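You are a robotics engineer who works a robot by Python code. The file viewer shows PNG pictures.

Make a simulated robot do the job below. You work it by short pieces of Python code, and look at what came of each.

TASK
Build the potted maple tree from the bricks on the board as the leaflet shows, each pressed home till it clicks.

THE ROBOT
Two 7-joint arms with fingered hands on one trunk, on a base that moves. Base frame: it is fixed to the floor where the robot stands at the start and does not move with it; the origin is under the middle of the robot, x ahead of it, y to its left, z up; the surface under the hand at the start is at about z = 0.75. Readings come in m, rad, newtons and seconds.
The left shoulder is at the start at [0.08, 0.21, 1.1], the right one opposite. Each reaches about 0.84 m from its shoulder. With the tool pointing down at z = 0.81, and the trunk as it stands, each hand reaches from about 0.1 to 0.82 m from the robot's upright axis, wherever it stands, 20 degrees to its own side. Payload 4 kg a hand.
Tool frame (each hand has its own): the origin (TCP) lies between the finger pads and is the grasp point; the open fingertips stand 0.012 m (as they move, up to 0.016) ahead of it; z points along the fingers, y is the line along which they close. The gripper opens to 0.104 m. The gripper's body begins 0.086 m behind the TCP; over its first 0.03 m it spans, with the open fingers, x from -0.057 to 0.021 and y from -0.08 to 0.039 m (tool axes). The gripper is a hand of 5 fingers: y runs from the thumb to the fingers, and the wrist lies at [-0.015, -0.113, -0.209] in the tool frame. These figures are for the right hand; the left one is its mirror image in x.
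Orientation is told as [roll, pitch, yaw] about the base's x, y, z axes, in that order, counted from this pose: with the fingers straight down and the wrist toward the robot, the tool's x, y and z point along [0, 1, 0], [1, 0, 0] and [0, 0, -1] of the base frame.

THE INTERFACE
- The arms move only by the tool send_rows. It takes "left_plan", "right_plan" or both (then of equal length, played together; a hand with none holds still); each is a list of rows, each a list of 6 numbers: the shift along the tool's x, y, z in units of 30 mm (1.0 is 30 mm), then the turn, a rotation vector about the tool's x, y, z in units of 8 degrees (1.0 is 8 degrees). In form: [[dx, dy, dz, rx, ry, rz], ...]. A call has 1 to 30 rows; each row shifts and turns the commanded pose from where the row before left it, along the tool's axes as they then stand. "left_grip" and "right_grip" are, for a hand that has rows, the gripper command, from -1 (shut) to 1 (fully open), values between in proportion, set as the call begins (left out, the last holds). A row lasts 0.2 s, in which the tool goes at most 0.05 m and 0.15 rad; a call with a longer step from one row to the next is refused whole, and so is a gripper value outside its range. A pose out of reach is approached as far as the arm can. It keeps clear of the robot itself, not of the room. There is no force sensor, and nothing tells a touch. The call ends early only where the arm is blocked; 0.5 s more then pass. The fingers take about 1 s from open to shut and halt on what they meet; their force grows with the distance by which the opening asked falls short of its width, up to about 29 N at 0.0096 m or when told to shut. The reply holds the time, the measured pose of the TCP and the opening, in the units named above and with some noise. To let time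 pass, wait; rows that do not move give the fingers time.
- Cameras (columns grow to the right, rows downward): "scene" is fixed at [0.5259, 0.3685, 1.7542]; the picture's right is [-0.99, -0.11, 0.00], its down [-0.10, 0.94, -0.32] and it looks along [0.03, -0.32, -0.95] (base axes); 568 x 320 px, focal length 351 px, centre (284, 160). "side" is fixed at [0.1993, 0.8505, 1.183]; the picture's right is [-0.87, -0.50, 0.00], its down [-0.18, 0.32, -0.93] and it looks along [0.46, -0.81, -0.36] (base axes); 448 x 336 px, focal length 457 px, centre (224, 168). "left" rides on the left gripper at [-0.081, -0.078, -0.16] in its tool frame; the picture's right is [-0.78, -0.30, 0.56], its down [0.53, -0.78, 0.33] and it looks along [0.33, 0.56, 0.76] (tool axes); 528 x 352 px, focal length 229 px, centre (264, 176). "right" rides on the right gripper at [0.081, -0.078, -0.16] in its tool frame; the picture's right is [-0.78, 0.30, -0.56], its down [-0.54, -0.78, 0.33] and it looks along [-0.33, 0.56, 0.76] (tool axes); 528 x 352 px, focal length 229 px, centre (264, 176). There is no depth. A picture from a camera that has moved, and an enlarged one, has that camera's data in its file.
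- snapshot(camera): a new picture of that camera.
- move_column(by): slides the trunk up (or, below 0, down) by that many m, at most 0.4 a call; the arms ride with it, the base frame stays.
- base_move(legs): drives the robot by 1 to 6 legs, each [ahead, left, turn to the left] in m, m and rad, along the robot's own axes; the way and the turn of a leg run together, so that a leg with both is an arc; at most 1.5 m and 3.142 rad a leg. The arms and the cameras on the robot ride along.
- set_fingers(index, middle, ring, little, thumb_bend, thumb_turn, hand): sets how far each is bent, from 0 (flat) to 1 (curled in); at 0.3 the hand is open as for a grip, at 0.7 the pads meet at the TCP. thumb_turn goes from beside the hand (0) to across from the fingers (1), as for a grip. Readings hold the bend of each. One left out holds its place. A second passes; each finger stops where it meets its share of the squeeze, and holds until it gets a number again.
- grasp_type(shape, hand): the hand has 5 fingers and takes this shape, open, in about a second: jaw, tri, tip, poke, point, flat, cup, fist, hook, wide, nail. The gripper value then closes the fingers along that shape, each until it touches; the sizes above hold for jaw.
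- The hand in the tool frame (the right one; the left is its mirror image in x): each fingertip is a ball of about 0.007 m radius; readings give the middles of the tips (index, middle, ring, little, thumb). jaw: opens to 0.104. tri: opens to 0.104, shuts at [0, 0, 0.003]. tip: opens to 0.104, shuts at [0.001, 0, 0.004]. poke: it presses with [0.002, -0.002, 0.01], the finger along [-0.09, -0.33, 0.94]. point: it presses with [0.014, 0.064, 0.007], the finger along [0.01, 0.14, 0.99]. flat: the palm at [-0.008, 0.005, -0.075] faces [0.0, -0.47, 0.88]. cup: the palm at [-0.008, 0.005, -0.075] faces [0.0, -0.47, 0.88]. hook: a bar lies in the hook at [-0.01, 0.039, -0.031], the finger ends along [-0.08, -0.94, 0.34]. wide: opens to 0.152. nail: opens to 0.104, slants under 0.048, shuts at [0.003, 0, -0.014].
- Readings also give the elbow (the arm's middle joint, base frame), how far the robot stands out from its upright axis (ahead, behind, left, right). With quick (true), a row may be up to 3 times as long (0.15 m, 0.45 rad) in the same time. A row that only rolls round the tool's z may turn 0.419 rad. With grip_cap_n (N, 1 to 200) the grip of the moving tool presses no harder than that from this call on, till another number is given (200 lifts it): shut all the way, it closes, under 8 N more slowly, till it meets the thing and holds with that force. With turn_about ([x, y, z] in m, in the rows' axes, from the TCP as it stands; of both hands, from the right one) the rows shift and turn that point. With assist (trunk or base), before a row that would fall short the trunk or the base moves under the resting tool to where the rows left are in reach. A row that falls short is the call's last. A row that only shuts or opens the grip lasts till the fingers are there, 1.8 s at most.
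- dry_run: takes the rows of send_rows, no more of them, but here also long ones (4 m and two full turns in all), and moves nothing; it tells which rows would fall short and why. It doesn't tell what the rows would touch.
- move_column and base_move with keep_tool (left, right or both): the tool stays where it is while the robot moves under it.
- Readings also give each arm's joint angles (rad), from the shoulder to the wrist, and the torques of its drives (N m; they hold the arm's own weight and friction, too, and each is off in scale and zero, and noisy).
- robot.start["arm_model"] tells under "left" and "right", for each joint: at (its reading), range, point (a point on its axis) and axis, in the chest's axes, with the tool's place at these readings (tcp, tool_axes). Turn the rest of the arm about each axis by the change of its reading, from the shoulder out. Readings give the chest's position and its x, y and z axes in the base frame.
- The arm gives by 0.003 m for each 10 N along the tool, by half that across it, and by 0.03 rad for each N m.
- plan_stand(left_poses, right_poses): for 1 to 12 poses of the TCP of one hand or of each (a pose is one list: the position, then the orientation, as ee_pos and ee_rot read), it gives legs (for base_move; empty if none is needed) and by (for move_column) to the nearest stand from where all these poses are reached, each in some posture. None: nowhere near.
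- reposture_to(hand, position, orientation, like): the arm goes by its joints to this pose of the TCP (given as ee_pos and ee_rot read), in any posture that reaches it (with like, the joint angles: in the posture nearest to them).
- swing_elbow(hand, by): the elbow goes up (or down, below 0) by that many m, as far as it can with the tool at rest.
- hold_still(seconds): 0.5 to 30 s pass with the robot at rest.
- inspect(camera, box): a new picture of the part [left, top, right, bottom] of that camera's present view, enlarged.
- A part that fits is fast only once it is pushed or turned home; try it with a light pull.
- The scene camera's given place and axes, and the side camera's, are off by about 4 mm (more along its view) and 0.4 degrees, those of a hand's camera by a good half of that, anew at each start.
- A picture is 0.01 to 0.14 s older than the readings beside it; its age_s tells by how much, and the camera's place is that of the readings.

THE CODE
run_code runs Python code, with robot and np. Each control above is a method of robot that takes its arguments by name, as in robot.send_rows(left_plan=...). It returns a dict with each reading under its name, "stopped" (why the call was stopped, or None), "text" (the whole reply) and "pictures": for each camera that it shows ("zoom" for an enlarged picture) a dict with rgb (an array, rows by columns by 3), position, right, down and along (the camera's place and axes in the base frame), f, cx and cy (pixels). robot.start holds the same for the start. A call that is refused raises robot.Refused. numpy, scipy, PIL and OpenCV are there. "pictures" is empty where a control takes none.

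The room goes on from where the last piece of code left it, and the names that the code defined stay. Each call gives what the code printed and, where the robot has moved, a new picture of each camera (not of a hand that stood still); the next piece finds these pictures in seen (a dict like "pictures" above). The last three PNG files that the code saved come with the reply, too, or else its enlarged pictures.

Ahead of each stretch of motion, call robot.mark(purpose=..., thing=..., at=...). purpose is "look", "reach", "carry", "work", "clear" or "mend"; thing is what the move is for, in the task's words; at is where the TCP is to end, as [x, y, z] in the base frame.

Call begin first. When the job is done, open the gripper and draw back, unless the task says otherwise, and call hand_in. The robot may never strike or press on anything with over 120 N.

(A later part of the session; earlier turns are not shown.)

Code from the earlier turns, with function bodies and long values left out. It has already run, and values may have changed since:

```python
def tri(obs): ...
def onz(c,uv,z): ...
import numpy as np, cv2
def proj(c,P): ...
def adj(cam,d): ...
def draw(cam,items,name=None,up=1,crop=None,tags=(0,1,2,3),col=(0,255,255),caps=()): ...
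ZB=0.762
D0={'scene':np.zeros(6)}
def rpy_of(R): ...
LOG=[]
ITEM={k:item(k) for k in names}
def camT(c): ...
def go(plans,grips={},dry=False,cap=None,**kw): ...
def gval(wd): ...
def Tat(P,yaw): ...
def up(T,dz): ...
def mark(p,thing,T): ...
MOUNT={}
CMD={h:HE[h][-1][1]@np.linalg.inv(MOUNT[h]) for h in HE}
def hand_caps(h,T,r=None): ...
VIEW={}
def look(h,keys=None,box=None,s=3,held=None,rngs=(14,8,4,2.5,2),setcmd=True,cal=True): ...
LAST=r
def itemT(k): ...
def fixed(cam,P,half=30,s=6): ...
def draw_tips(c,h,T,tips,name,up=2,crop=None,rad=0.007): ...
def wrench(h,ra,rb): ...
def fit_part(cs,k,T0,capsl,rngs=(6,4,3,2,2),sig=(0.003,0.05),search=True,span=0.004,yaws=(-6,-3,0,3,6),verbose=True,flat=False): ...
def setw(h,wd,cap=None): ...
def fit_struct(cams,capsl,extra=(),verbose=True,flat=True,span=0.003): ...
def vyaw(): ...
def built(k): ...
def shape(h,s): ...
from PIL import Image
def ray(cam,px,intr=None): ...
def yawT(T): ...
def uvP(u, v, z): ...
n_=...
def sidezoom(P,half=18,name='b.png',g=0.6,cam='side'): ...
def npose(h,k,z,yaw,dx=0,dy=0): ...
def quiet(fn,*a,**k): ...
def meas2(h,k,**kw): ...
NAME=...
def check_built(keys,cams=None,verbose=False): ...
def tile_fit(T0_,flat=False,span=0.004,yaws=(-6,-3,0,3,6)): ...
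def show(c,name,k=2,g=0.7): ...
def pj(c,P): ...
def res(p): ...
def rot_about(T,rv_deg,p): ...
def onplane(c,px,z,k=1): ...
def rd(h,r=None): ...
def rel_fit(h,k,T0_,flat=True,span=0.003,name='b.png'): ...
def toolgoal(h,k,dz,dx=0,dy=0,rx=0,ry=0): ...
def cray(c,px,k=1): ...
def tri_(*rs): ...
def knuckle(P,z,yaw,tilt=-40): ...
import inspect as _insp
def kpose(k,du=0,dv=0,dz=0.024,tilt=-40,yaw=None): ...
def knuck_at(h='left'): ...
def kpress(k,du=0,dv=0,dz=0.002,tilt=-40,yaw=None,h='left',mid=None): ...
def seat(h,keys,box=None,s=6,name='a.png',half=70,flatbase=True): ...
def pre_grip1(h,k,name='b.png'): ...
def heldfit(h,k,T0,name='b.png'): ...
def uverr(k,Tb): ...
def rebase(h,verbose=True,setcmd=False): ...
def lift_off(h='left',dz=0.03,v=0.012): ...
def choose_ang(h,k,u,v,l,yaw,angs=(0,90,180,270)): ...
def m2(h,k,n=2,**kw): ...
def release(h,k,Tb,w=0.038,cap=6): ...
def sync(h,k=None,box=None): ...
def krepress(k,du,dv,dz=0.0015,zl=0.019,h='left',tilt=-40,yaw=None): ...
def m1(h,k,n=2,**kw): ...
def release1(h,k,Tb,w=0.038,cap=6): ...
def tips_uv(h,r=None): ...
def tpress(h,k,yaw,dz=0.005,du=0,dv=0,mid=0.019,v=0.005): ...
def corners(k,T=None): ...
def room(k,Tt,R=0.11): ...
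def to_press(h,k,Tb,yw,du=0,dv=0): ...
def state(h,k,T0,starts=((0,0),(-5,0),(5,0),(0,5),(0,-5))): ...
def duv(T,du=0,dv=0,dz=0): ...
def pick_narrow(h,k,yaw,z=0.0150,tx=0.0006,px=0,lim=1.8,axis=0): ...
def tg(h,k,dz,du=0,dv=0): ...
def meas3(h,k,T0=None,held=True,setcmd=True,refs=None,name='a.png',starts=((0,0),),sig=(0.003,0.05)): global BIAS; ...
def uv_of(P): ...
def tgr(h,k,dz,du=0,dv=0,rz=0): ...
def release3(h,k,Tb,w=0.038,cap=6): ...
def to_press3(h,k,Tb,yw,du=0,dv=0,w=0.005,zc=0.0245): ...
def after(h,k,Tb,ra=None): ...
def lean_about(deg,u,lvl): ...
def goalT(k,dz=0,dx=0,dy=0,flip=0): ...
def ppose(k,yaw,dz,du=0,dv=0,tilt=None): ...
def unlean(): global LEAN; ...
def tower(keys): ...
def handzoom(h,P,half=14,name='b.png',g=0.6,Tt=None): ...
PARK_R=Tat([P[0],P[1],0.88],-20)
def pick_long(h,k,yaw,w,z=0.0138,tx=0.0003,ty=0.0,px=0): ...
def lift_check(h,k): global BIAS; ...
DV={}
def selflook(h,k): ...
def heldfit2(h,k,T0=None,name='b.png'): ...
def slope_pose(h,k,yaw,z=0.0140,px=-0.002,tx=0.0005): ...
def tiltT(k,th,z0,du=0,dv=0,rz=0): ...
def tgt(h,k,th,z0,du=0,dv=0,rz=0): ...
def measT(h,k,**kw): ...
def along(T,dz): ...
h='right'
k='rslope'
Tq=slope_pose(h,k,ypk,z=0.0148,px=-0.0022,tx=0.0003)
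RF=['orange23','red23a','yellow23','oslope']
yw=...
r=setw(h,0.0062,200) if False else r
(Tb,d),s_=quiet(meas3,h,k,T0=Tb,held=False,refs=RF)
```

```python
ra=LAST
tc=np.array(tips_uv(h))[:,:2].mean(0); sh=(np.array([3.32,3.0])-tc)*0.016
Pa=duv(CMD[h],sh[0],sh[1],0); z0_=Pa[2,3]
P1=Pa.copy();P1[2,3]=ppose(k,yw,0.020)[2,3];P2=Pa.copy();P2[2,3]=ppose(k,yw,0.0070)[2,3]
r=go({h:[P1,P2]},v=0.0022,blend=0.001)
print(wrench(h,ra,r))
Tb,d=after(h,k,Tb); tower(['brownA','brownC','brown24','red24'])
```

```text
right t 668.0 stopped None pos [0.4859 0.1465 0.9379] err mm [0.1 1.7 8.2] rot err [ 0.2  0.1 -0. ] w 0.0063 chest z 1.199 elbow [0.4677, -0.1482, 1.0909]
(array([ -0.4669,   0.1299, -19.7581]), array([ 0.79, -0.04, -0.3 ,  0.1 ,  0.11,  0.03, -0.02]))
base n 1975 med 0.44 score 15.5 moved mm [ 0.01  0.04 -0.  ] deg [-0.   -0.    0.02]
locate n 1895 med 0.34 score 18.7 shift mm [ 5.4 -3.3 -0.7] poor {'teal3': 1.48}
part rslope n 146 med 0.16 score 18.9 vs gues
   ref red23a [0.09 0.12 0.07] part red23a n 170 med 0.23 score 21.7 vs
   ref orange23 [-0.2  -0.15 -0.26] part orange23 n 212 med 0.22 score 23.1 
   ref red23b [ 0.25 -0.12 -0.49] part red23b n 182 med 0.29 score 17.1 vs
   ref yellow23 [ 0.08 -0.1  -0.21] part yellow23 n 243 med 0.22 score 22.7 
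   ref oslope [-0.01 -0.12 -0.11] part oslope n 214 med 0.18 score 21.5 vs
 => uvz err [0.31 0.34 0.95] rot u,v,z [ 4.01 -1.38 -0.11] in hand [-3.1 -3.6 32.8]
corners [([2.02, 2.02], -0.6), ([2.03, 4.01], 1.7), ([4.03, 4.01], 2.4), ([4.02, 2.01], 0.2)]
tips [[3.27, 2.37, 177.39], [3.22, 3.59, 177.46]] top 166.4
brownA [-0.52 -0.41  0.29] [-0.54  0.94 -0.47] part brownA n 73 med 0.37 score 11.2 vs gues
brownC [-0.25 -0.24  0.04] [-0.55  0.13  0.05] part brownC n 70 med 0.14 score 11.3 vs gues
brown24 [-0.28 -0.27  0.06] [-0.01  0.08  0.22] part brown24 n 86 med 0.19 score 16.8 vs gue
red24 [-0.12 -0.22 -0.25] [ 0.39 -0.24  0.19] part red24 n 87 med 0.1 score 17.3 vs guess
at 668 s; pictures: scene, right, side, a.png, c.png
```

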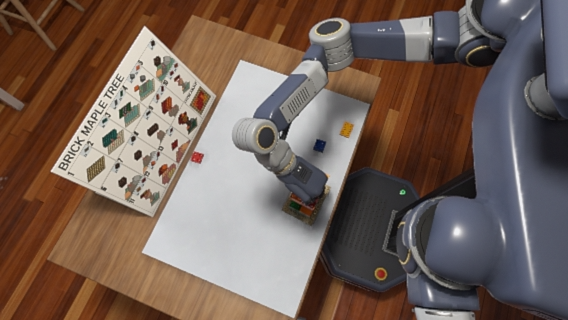

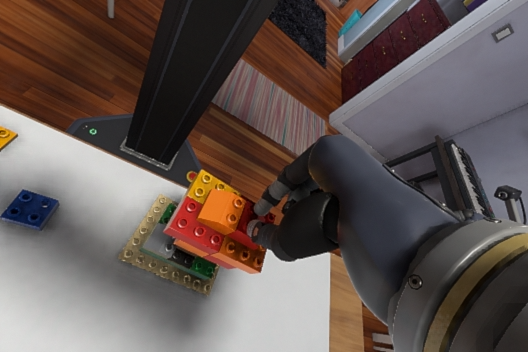

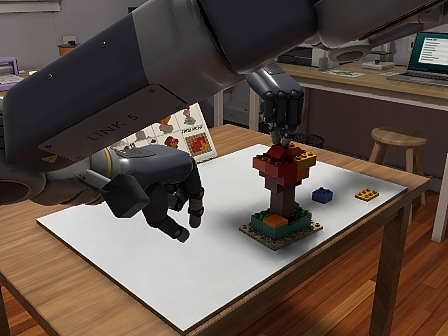

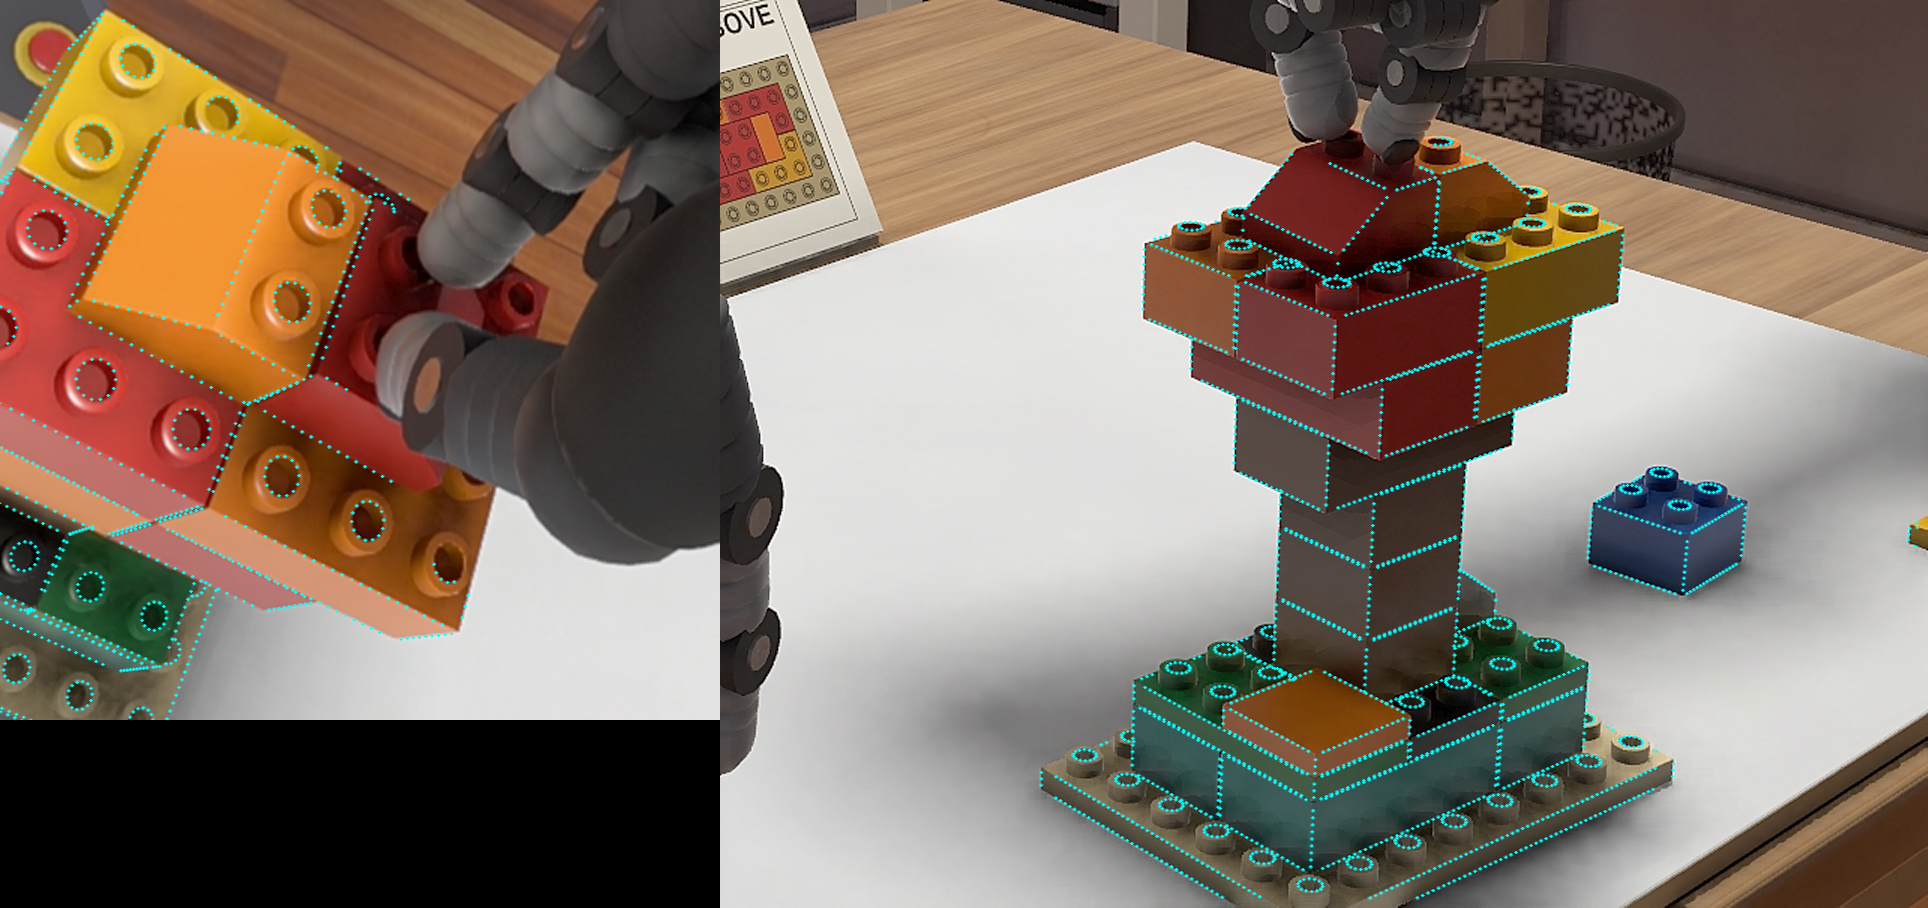

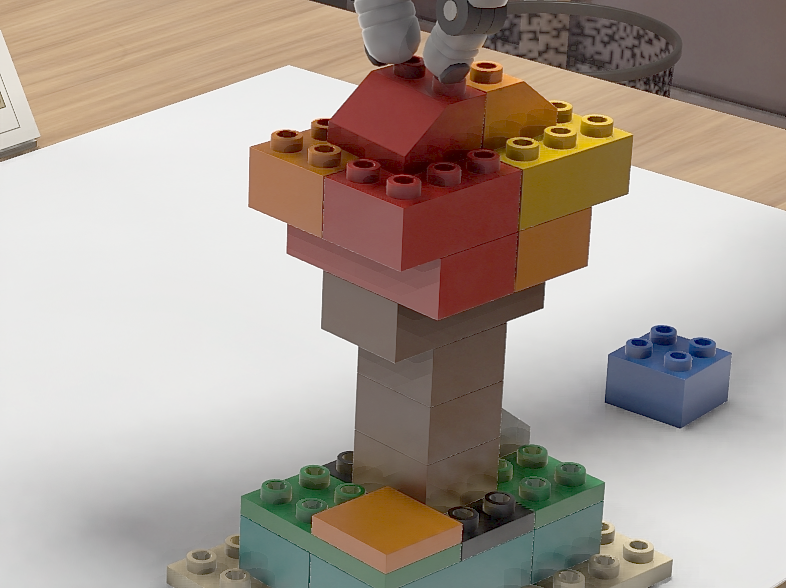

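```python
P=duv(rot_about(CMD[h],[-3,0,0],[0,0,-0.0035]),0.0004,0.0006,-0.0018)
r=go({h:[P]},v=0.001,n=5)
print(wrench(h,ra,r),r['right_fingertips'][0],r['right_fingertips'][4])
Tb,d=after(h,k,Tb); tower(['brownA','brownC','brown24','red24'])
```

```text
right t 669.5 stopped None pos [0.4893 0.1465 0.9356] err mm [3.2 2.2 7.7] rot err [ 0.3 -0.3 -0.2] w 0.0084 chest z 1.198 elbow [0.4655, -0.1498, 1.0907]
(array([ -1.2186,  -3.1678, -17.9788]), array([ 1.  , -0.18, -0.32, -0.02,  0.14,  0.05,  0.01])) [0.002, 0.0054, 0.0028] [0.0, -0.01, 0.0019]
base n 1931 med 0.47 score 14.7 moved mm [-0.07 -0.   -0.  ] deg [-0.   -0.   -0.03]
locate n 1949 med 0.36 score 18.6 shift mm [ 6.1 -4.8 -1.6] poor {'teal3': 1.55}
part rslope n 142 med 0.27 score 18.1 vs gues
   ref red23a [0.14 0.2  0.29] part red23a n 169 med 0.27 score 21.6 vs
   ref orange23 [-0.18 -0.18 -0.36] part orange23 n 204 med 0.19 score 22.9 
   ref red23b [ 0.38 -0.23 -0.8 ] part red23b n 175 med 0.33 score 16.2 vs
   ref yellow23 [ 0.13 -0.24 -0.4 ] part yellow23 n 235 med 0.25 score 23.0 
   ref oslope [-0.01 -0.23 -0.28] part oslope n 221 med 0.25 score 21.3 vs
 => uvz err [ 0.56  0.36 -0.2 ] rot u,v,z [ 0.61 -1.03 -0.09] in hand [-2.6 -1.7 32.6]
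corners [([2.04, 2.01], -0.7), ([2.04, 4.01], -0.3), ([4.04, 4.01], 0.3), ([4.04, 2.01], -0.1)]
tips [[3.35, 2.76, 176.97], [3.23, 3.72, 176.3]] top 166.4
brownA [-0.53 -0.41  0.26] [-0.59  0.84 -0.22] part brownA n 74 med 0.29 score 10.9 vs gues
brownC [-0.18 -0.18 -0.03] [-0.24 -0.05  0.06] part brownC n 70 med 0.13 score 10.9 vs gues
brown24 [-0.28 -0.34 -0.01] [ 0.2  -0.04  0.27] part brown24 n 87 med 0.24 score 16.6 vs gue
red24 [-0.08 -0.27 -0.39] [ 0.67 -0.34  0.27] part red24 n 87 med 0.12 score 17.3 vs guess
at 669 s; pictures: scene, side, a.png, c.png
```

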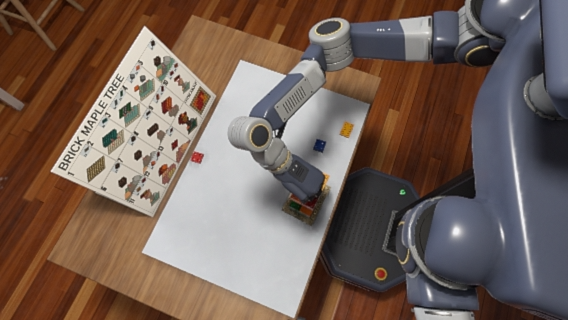

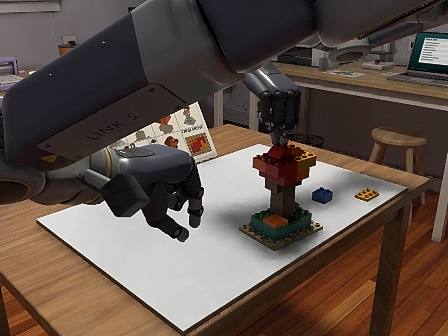

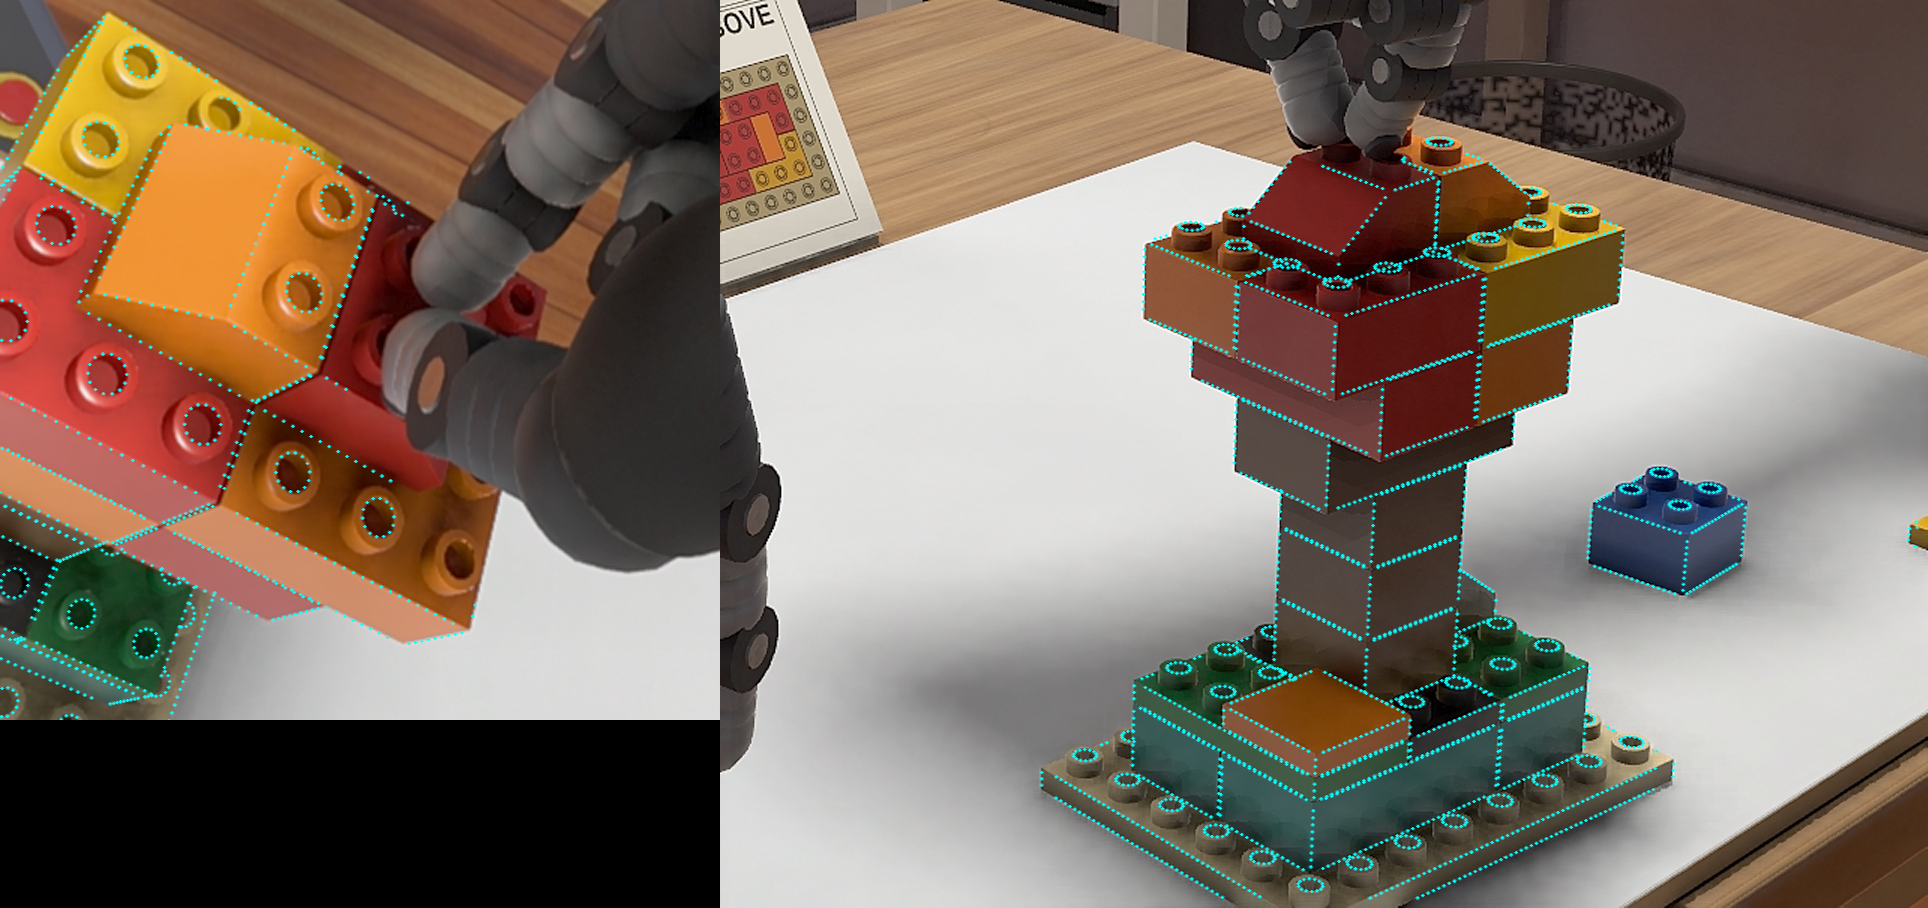

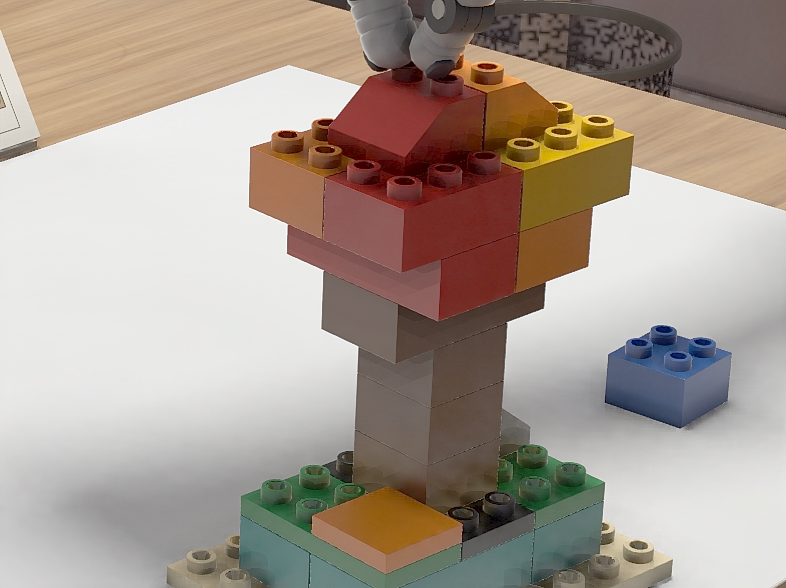

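```python
built('rslope')
mark('clear',NAME[k],up(CMD[h],0.04))
r=go({h:[up(CMD[h],0.014),up(CMD[h],0.040)]},v=0.008,blend=0.002)
cs=fixed('side',uvP(4,3,0.09),66,5)
fit_struct([cs],[hand_caps(h,CMD[h])]); print(itemT('base')[:2,3],vyaw())
sidezoom(uvP(4,3,0.145),half=34,name='c.png',g=0.45)
Pp=itemT('redplate')[:3,3]
cc=fixed('scene',Pp,22,6)
T=fit_part([cc],'redplate',itemT('redplate'),[[]],flat=True,yaws=(-3,0,3),span=0.003)
draw(cc,[ITEM['redplate']],up=3,name='b.png')
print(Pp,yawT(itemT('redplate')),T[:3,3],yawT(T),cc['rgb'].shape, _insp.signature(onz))
```

```text
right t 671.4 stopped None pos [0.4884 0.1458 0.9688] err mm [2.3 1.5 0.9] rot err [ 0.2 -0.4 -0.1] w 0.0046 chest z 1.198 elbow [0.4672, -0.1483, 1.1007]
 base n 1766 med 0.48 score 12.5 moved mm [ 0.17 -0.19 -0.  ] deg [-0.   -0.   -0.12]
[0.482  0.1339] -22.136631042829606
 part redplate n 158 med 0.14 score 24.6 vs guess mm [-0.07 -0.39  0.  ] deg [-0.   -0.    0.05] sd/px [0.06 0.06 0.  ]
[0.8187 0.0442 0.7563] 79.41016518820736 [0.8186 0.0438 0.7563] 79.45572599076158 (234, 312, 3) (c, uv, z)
at 671 s; pictures: scene, right, side, c.png, b.png
```

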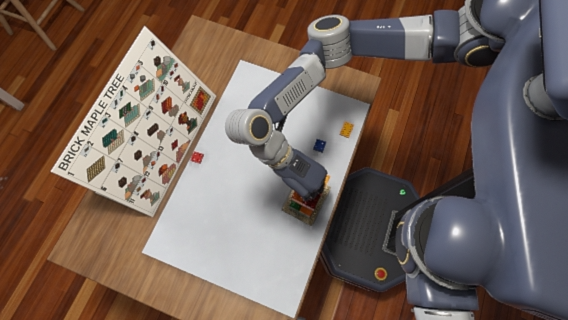

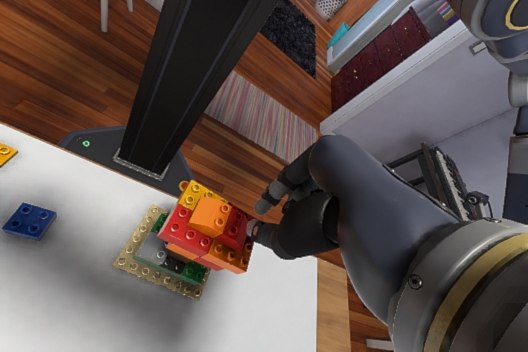

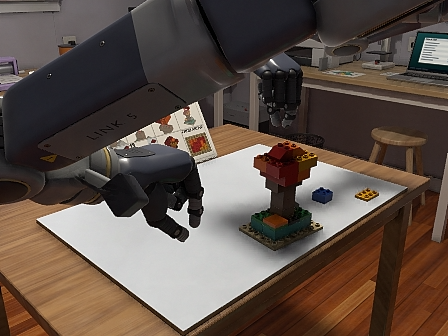

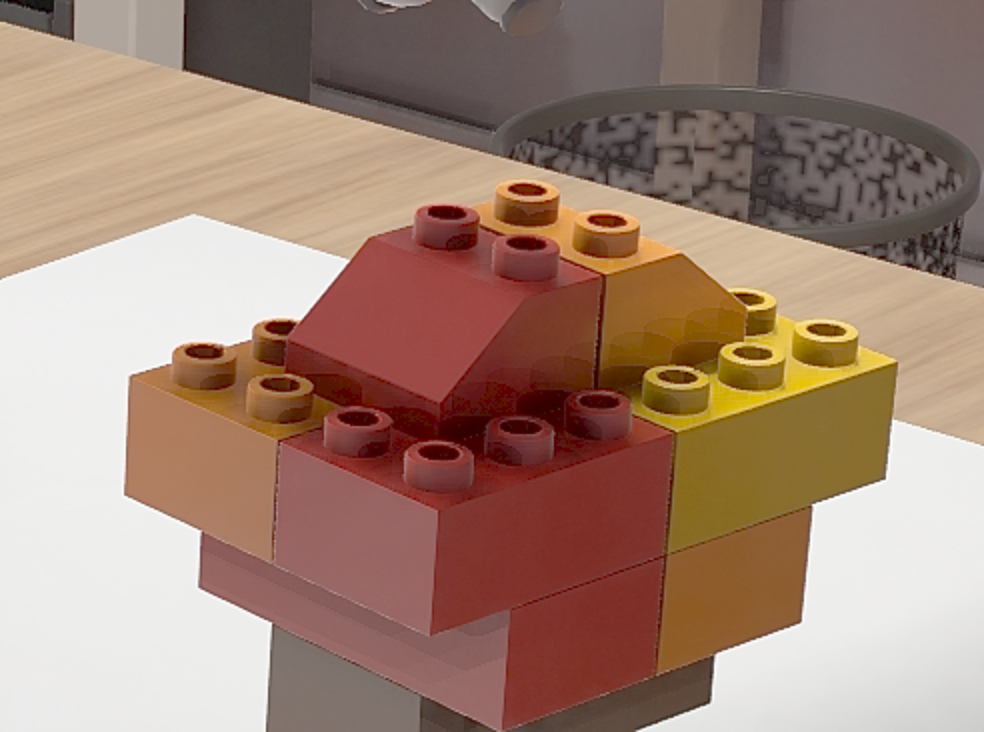

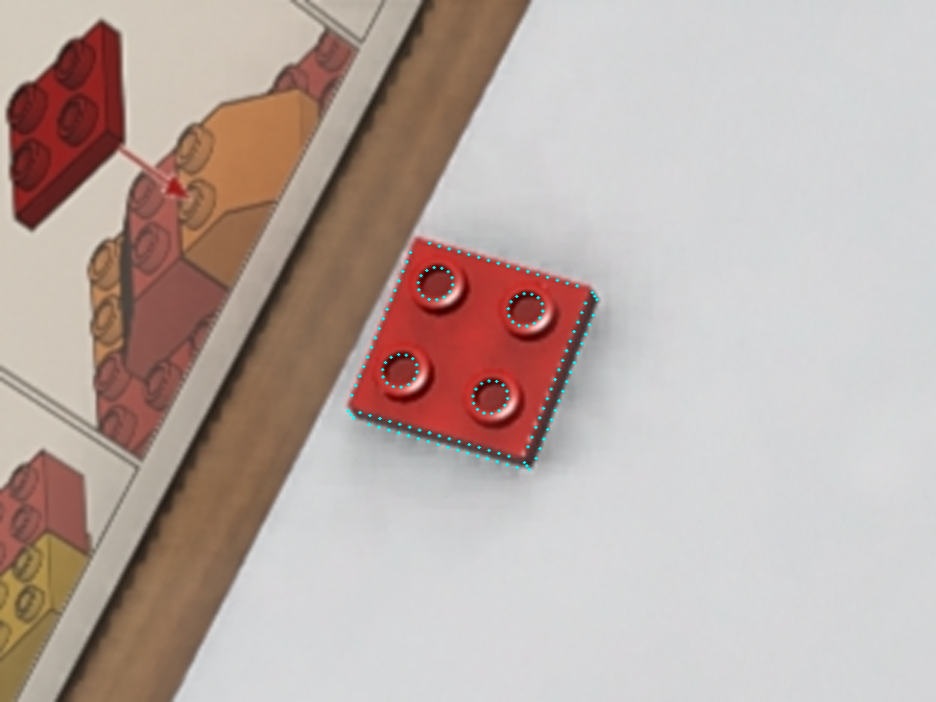

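```python
Tp=itemT('redplate'); Pp=Tp[:3,3]
e1=onz(cc,(528/3,0),ZB);e2=onz(cc,(172/3,702/3),ZB)
l1=onz(cc,(425/3,5/3),0.752);l2=onz(cc,(55/3,700/3),0.752)
ypl=yawT(Tp)-90
Tq=npose('right','redplate',ZB-0.0092,ypl)
inT=lambda P,T=Tq:((np.array(P)-T[:3,3])@T[:3,:3]*1e3).round(1)
print('board edge',inT(e1),inT(e2),'leaflet foot',inT(l1),inT(l2))
c_sc=adj(robot.snapshot(camera='scene')['pictures']['scene'],D0['scene']);c_sd=adj(robot.snapshot(camera='side')['pictures']['side'],D0['side'])
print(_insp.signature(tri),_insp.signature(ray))
def tri_2(c1,u1,c2,u2):
    A=np.zeros((3,3));b=np.zeros(3)
    for c,u in((c1,u1),(c2,u2)):
        o=np.array(c['position']);d=np.array(c['along'])+np.array(c['right'])*(u[0]-c['cx'])/c['f']+np.array(c['down'])*(u[1]-c['cy'])/c['f'];d/=np.linalg.norm(d)
        M=np.eye(3)-np.outer(d,d);A+=M;b+=M@o
    return np.linalg.solve(A,b)
LC=[tri_2(c_sc,a,c_sd,b) for a,b in(((51.5,171),(31,68)),((143,26),(176,57)),((152,216),(77,226)),((215,97),(217,156)))]
print(np.round(LC,3))
n_=np.cross(LC[0]-LC[2],LC[3]-LC[2]);n_/=np.linalg.norm(n_)
if n_[2]<0:n_=-n_
print('normal',n_,'lean from vertical',np.degrees(np.arcsin(n_[2])))
# tips seen earlier in nail shape
for r_ in LOG[::-1]:
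    if r_.get('right_shape')=='nail' and 0.035<r_['right_gripper_width']<0.039: print(r_['right_fingertips'],r_['right_bend']);break
for r_ in LOG[::-1]:
    if r_.get('left_shape')=='nail' and 0.035<r_['left_gripper_width']<0.039: print(r_['left_fingertips'],r_['left_bend']);break
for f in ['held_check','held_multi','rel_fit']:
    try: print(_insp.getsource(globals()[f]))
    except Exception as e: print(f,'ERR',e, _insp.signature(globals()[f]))
```

```text
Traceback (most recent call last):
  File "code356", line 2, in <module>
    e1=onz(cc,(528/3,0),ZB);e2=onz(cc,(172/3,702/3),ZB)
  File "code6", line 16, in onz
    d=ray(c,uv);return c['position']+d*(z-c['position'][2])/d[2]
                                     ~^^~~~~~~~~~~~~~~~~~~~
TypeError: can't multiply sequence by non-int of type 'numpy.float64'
at 671 s; pictures: none, as the robot has not moved
```

```python
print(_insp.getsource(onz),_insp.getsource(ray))
def rayd(c,u):
    d=np.array(c['along'])+np.array(c['right'])*(u[0]-c['cx'])/c['f']+np.array(c['down'])*(u[1]-c['cy'])/c['f'];return np.array(c['position']),d/np.linalg.norm(d)
def onz2(c,u,z):
    o,d=rayd(c,u);return o+d*(z-o[2])/d[2]
print(proj(cc,Pp+np.array([0,0,0.0064]))*3)
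e1=onz2(cc,(528/3,0),ZB);e2=onz2(cc,(172/3,702/3),ZB)
l1=onz2(cc,(425/3,5/3),0.752);l2=onz2(cc,(55/3,700/3),0.752)
ypl=yawT(Tp)-90
Tq=npose('right','redplate',ZB-0.0092,ypl)
inT=lambda P,T=Tq:((np.array(P)-T[:3,3])@T[:3,:3]*1e3).round(1)
print('board edge',inT(e1),inT(e2),'leaflet foot',inT(l1),inT(l2))
c_sc=adj(robot.snapshot(camera='scene')['pictures']['scene'],D0['scene']);c_sd=adj(robot.snapshot(camera='side')['pictures']['side'],D0['side'])
def tri_2(c1,u1,c2,u2):
    A=np.zeros((3,3));b=np.zeros(3)
    for c,u in((c1,u1),(c2,u2)):
        o,d=rayd(c,u);M=np.eye(3)-np.outer(d,d);A+=M;b+=M@o
    return np.linalg.solve(A,b)
LC=[tri_2(c_sc,a,c_sd,b) for a,b in(((51.5,171),(31,68)),((143,26),(176,57)),((152,216),(77,226)),((215,97),(217,156)))]
print(np.round(LC,3))
n_=np.cross(LC[0]-LC[2],LC[3]-LC[2]);n_/=np.linalg.norm(n_)
if n_[2]<0:n_=-n_
print('normal',n_,'lean from vertical',np.degrees(np.arcsin(n_[2])))
for hh in ('right','left'):
  for r_ in LOG[::-1]:
    if r_.get(hh+'_shape')=='nail' and 0.035<r_[hh+'_gripper_width']<0.039: print(hh,r_[hh+'_fingertips'],r_[hh+'_bend']);break
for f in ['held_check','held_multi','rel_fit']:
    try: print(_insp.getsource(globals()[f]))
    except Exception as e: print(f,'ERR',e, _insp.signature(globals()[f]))
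```

```text
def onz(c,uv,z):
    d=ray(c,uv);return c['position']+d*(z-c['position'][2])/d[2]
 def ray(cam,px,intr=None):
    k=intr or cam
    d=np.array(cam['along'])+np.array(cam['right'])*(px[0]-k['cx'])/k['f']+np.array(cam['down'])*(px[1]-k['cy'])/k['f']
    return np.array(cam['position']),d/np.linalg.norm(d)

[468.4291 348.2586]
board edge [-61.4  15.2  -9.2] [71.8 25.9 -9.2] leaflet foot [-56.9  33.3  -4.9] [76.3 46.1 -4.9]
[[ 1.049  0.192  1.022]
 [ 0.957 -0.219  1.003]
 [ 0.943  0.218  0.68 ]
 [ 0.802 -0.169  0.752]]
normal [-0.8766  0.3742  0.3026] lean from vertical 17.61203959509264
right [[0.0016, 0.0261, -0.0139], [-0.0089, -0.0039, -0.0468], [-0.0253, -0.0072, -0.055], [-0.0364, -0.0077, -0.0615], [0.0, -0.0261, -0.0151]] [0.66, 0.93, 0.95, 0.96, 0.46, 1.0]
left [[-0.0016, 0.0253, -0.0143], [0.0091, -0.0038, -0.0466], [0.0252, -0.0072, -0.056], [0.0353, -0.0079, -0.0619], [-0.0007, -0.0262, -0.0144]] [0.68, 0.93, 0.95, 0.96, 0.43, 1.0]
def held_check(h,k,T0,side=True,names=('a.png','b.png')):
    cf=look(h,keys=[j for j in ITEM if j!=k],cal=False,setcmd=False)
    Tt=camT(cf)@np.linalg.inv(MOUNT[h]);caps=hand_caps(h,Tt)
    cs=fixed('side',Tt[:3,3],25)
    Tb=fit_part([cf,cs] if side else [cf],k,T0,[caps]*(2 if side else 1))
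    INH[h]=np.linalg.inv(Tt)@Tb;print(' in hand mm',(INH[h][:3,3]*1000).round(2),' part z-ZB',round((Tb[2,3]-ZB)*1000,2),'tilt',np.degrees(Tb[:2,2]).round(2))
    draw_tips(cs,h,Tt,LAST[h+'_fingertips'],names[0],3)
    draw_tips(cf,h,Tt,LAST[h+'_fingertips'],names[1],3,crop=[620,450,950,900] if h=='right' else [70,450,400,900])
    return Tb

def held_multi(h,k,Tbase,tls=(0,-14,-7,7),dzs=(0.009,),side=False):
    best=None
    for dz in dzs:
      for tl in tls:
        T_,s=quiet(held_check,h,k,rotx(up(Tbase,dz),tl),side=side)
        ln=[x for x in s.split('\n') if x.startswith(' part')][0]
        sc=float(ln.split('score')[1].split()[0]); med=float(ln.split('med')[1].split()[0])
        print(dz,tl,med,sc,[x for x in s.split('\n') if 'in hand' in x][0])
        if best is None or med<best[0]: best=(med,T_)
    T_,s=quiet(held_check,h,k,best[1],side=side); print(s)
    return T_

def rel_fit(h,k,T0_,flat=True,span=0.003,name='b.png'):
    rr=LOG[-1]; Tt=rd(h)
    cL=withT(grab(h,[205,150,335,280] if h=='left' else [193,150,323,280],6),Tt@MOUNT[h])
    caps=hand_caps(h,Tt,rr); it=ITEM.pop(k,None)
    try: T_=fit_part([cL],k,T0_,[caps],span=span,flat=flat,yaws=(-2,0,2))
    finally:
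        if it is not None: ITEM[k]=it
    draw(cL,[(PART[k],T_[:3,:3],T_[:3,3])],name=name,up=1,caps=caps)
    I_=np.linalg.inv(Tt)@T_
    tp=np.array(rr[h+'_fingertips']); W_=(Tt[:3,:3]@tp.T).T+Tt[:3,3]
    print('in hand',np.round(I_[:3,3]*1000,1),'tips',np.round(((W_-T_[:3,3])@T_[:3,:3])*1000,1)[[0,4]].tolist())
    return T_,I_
at 671 s; pictures: none, as the robot has not moved
```

```python
h='left';k='redplate'
LC[2]=tri_2(c_sc,(152,216),c_sd,(77,203)); n_=np.cross(LC[0]-LC[2],LC[3]-LC[2]);n_/=np.linalg.norm(n_); n_*=np.sign(n_[2]); print(np.round(LC,3),n_,np.degrees(np.arcsin(n_[2])))
ypl=yawT(itemT(k))-180
def plate_pose(z,al=12,dx=0,dy=0):
    T=npose('left','redplate',z,ypl,dx,dy)
    return rot_about(T,[0,al,0],[-0.002,0,-0.0143])
for al in (0,8,12,16):
    Tq=plate_pose(ZB-0.0092,al)
    pts_=np.array([[0.054,0.041,-0.046],[0.058,0.02,-0.085],[0.036,0.043,-0.038],[0.045,-0.008,-0.055],[0.06,-0.113,-0.209]])
    W=pts_@Tq[:3,:3].T+Tq[:3,3]
    print('lean',al,'clear of leaflet mm',((W-l1)@n_*1e3).round(0))
    N1=Tat([0.66,0.33,0.95],-100);N2=rot_about(Tat([0.79,0.09,0.88],ypl),[0,al,0],[0,0,0])
    r=go({h:[N1,N2,up(Tq,0.06),Tq]},dry=True,v=0.04)
print('PARK_R',PARK_R[:3,3],np.degrees(rpy_of(PARK_R[:3,:3])))
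```

```text
[[ 1.049  0.192  1.022]
 [ 0.957 -0.219  1.003]
 [ 0.918  0.229  0.748]
 [ 0.802 -0.169  0.752]] [-0.8578  0.2535  0.4471] 26.55534278558645
lean 0 clear of leaflet mm [ 0. 16. 12. 17. 82.]
19 rows; left hand would fall short: row 17, 18, 19 (row 17: joint 4 at its end (1 is at the shoulder); short by 0.013 m and 0.0 rad; the last pose is in reach with the trunk moved by -0.1 m; with assist the robot looks for a place from which the rows are in reach)
left fingertips at the last pose, as now bent (base frame): [[0.816, 0.034, 0.749], [0.828, 0.045, 0.8], [0.844, 0.047, 0.809], [0.856, 0.046, 0.815], [0.821, 0.054, 0.75]]
lean 8 clear of leaflet mm [  8.  29.  18.  25. 109.]
19 rows; every row is in reach
left fingertips at the last pose, as now bent (base frame): [[0.819, 0.034, 0.749], [0.824, 0.046, 0.801], [0.838, 0.048, 0.812], [0.849, 0.048, 0.819], [0.823, 0.054, 0.75]]
lean 12 clear of leaflet mm [ 12.  35.  21.  29. 123.]
19 rows; every row is in reach
left fingertips at the last pose, as now bent (base frame): [[0.82, 0.033, 0.749], [0.821, 0.047, 0.801], [0.835, 0.048, 0.813], [0.845, 0.049, 0.822], [0.824, 0.054, 0.75]]
lean 16 clear of leaflet mm [ 16.  42.  24.  33. 136.]
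19 rows; every row is in reach
left fingertips at the last pose, as now bent (base frame): [[0.821, 0.033, 0.749], [0.819, 0.047, 0.801], [0.831, 0.049, 0.814], [0.841, 0.049, 0.823], [0.825, 0.054, 0.751]]
PARK_R [ 0.4462 -0.003   0.88  ] [  0.   0. -20.]
at 671 s; pictures: scene, side
```

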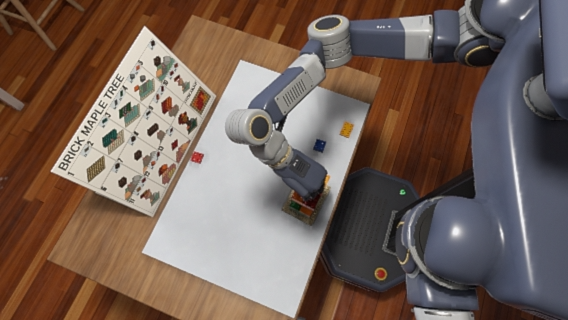

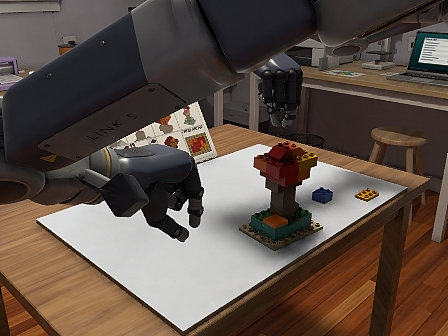

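```python
AL=12
Tq=plate_pose(ZB-0.0092,AL)
N1=Tat([0.66,0.33,0.94],-100);N2=rot_about(Tat([0.795,0.085,0.865],ypl),[0,AL,0],[0,0,0]);Hv=up(Tq,0.028)
R1=up(CMD['right'],0.025);R2=Tat([0.535,0.02,0.995],145);R3=Tat([0.56,-0.13,0.925],112)
r=go({h:[N1,N2,up(Tq,0.06),Hv],'right':[R1,R2,R3]},dry=True,v=0.026,w=0.1)
mark('reach',NAME[k],Tq)
r=shape(h,'nail')
r=go({h:[N1,N2,up(Tq,0.06),Hv],'right':[R1,R2,R3]},grips={h:gval(0.037),'right':1.0},v=0.026,w=0.1)
tp_=selflook(h,k)
cf=VIEW[h]
draw(cf,[ITEM[j] for j in ITEM],caps=hand_caps(h,CMD[h]),up=0.8,name='b.png')
print(r['left_joint angles'],r['left_fingertips'],r['left_gripper_width'])
```

```text
26 rows; every row is in reach
left fingertips at the last pose, as now bent (base frame): [[0.82, 0.033, 0.778], [0.822, 0.047, 0.83], [0.835, 0.049, 0.842], [0.846, 0.049, 0.85], [0.825, 0.054, 0.779]]
right fingertips at the last pose, as now bent (base frame): [[0.554, -0.119, 0.926], [0.567, -0.128, 0.977], [0.584, -0.125, 0.985], [0.594, -0.122, 0.992], [0.562, -0.138, 0.927]]
left t 672.3 stopped None pos [0.4709 0.4578 0.9187] err mm [ 1.2  0.2 -1.9] rot err [-0.3 -0.1  0.3] w 0.1011 chest z 1.198 elbow [0.2563, 0.5836, 1.2073]
left t 678.5 stopped None pos [0.8261 0.0428 0.7791] err mm [ 2.6 -0.1  3.3] rot err [-0.7  0.   0.1] w 0.037 chest z 1.1991 elbow [0.5728, 0.3055, 1.0995]
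right t 678.5 stopped None pos [ 0.56   -0.1288  0.9276] err mm [-0.   1.2  2.6] rot err [ 0.1 -0.2  0.5] w 0.0974 chest z 1.1991 elbow [0.342, -0.3564, 1.0929]
locate n 135 med 0.2 score 19.0 shift mm [-0.6 -0.1 -1.9] poor {}
 tool by vision [0.8251 0.0403 0.7772] [  12.29   -0.95 -100.43] vs cmd mm [ 1.71 -2.68  1.42] [-0.99 -0.11  0.16]
left [[-28.7, -2.2, 35.0], [23.1, -2.6, 35.4]]
[0.25, 1.234, -1.763, 0.438, 2.337, -0.93, -1.742] [[-0.002, 0.0262, -0.0144], [0.009, -0.0033, -0.0476], [0.0252, -0.007, -0.0546], [0.0359, -0.0083, -0.0629], [-0.0012, -0.0256, -0.0155]] 0.037
at 680 s; pictures: scene, right, left, side, b.png
```

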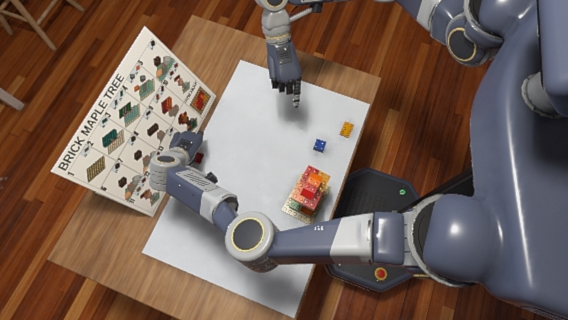

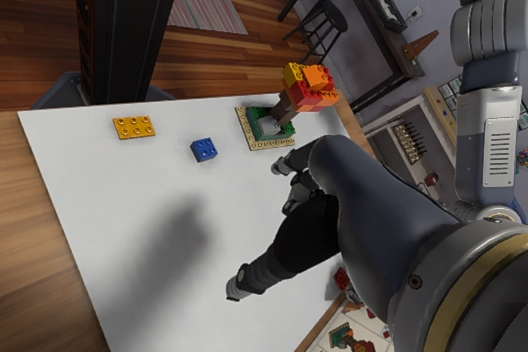

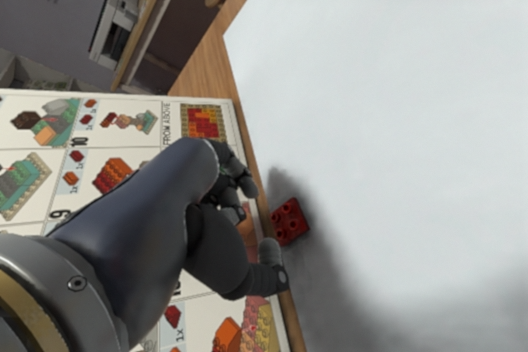

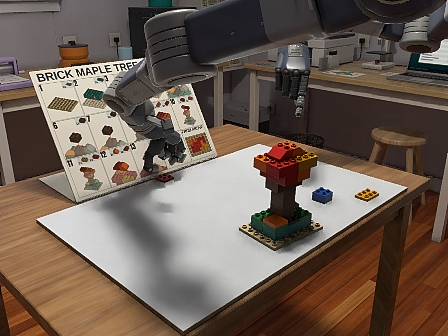

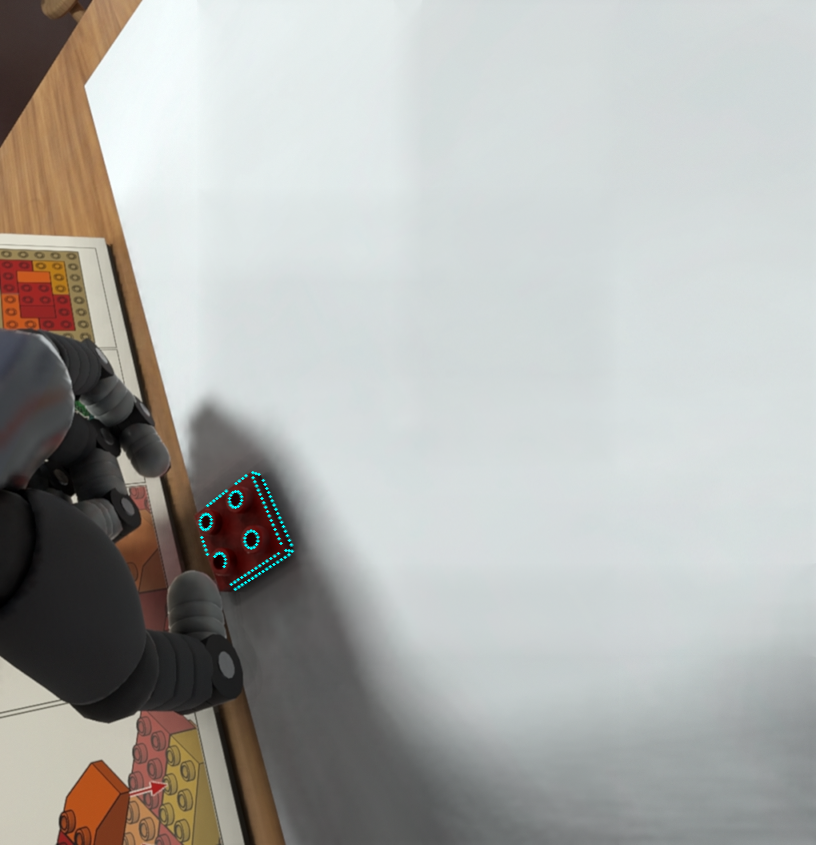

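```python
Tq=plate_pose(ZB-0.0092,AL)
r=go({h:[up(Tq,0.018),up(Tq,0.0095)]},v=0.005,blend=0.003)
tp_=selflook(h,k)
cs=fixed('side',itemT(k)[:3,3]+np.array([0,0,0.018]),26,6)
draw_tips(cs,h,CMD[h],LAST[h+'_fingertips'],'c.png',3)
im=np.array(Image.open('c.png')); Image.fromarray((255*(im/255.)**0.5).astype(np.uint8)).save('c.png')
T_,I_=rel_fit(h,k,rd(h)@np.linalg.inv(CMD[h])@itemT(k))
print(r['left_joint angles'],(rd(h)[2,3]-ZB)*1e3)
```

```text
left t 683.6 stopped None pos [0.8225 0.0445 0.7598] err mm [-1.   1.6  2.5] rot err [ 0.2  0.3 -0.1] w 0.037 chest z 1.1991 elbow [0.5706, 0.2958, 1.0952]
locate n 100 med 0.22 score 20.2 shift mm [ 0.7  0.7 -0.5] poor {}
 tool by vision [0.8232 0.0429 0.7588] [  11.77    0.21 -100.51] vs cmd mm [-0.23 -0.05  1.52] [0.25 0.19 0.08]
left [[-26.7, 0.2, 16.1], [25.1, -0.3, 17.6]]
 part redplate n 104 med 0.36 score 20.8 vs guess mm [-0.08 -0.01  0.  ] deg [-0.    0.   -0.02] sd/px [0.03 0.03 0.  ]
in hand [-5.2 -0.5  1.5] tips [[-26.7, 0.1, 16.1], [25.1, -0.4, 17.6]]
[0.211, 1.199, -1.745, 0.368, 2.328, -0.937, -1.775] 3.5368834367310864
at 688 s; pictures: scene, left, side, c.png, b.png
```

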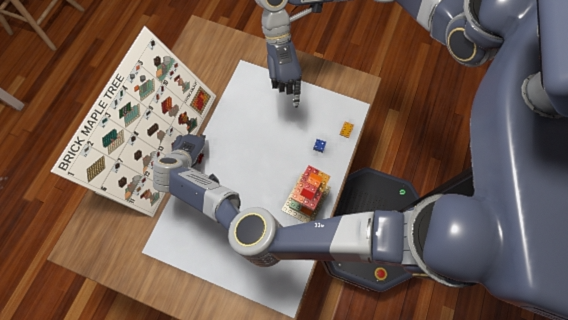

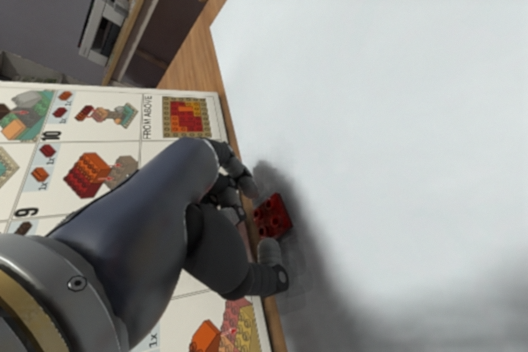

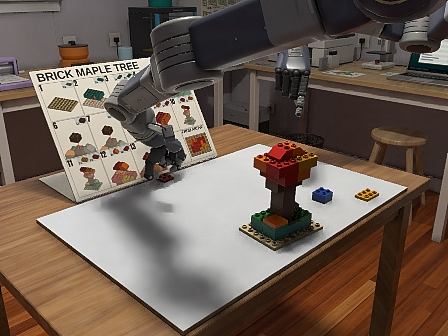

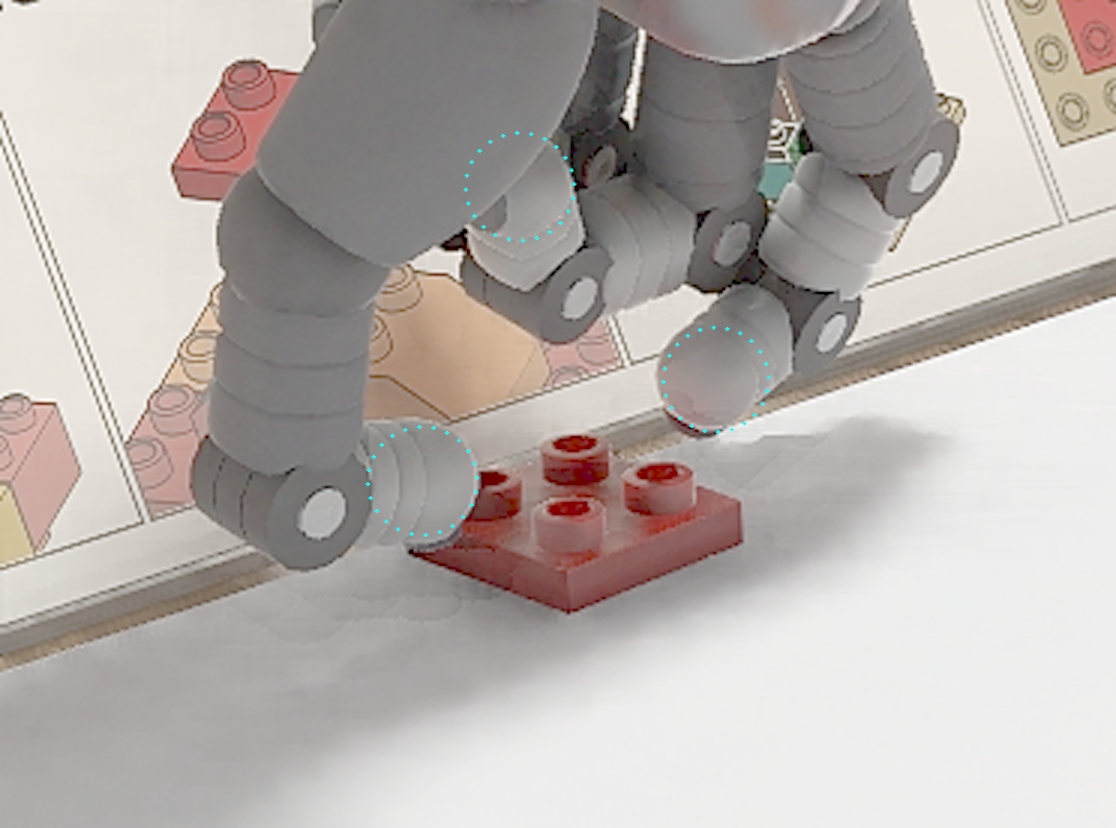

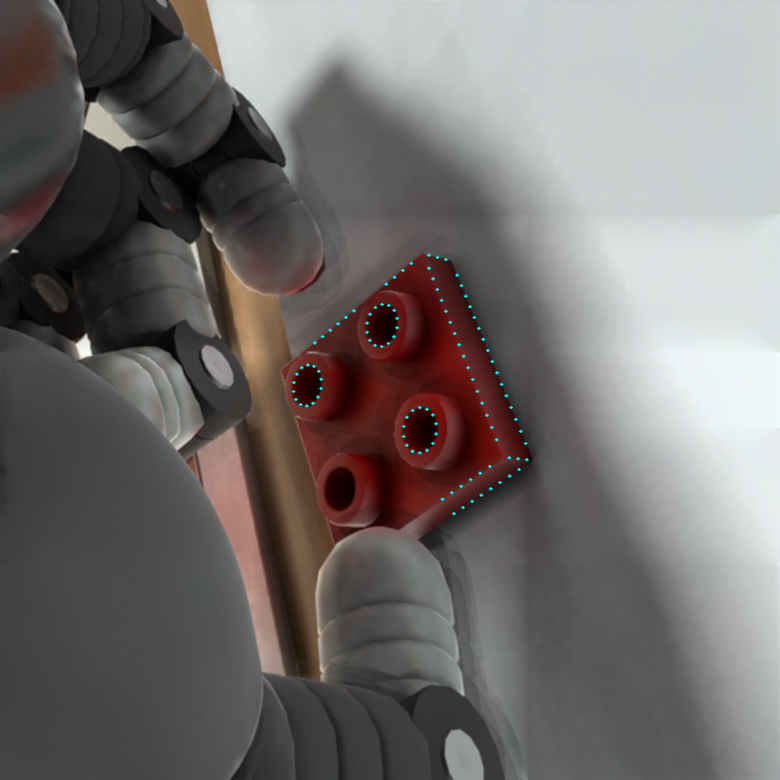

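```python
ra=LAST
Tq=plate_pose(ZB-0.0090,AL,dy=-0.0004)
r=go({h:[Tq]},v=0.004)
print(wrench(h,ra,r))
C0=CMD[h].copy()
cf,s_=quiet(look,h,keys=[k],cal=False,setcmd=False); Tv=camT(cf)@np.linalg.inv(MOUNT[h]); DV[h]=Tv@np.linalg.inv(rd(h,LAST))
tp=np.array(LAST[h+'_fingertips']); print((((Tv[:3,:3]@tp.T).T+Tv[:3,3]-itemT(k)[:3,3])@itemT(k)[:3,:3]*1e3)[[0,4]].round(1).tolist(),(Tv[2,3]-ZB)*1e3)
cs=fixed('side',itemT(k)[:3,3]+np.array([0,0,0.018]),26,6)
draw_tips(cs,h,Tv,LAST[h+'_fingertips'],'c.png',3)
im=np.array(Image.open('c.png')); Image.fromarray((255*(im/255.)**0.5).astype(np.uint8)).save('c.png')
```

```text
left t 691.0 stopped None pos [0.8245 0.0446 0.7503] err mm [0.9 1.3 2.3] rot err [ 0.1  0.1 -0.2] w 0.037 chest z 1.1991 elbow [0.565, 0.2862, 1.0836]
(array([ 1.9016,  0.1745, -3.1121]), array([-0.39,  0.06,  0.04, -0.36,  0.02, -0.09, -0.12]))
[[-24.4, 0.7, 8.5], [26.2, -0.2, 8.7]] -6.17390868353318
at 693 s; pictures: scene, left, side, c.png
```

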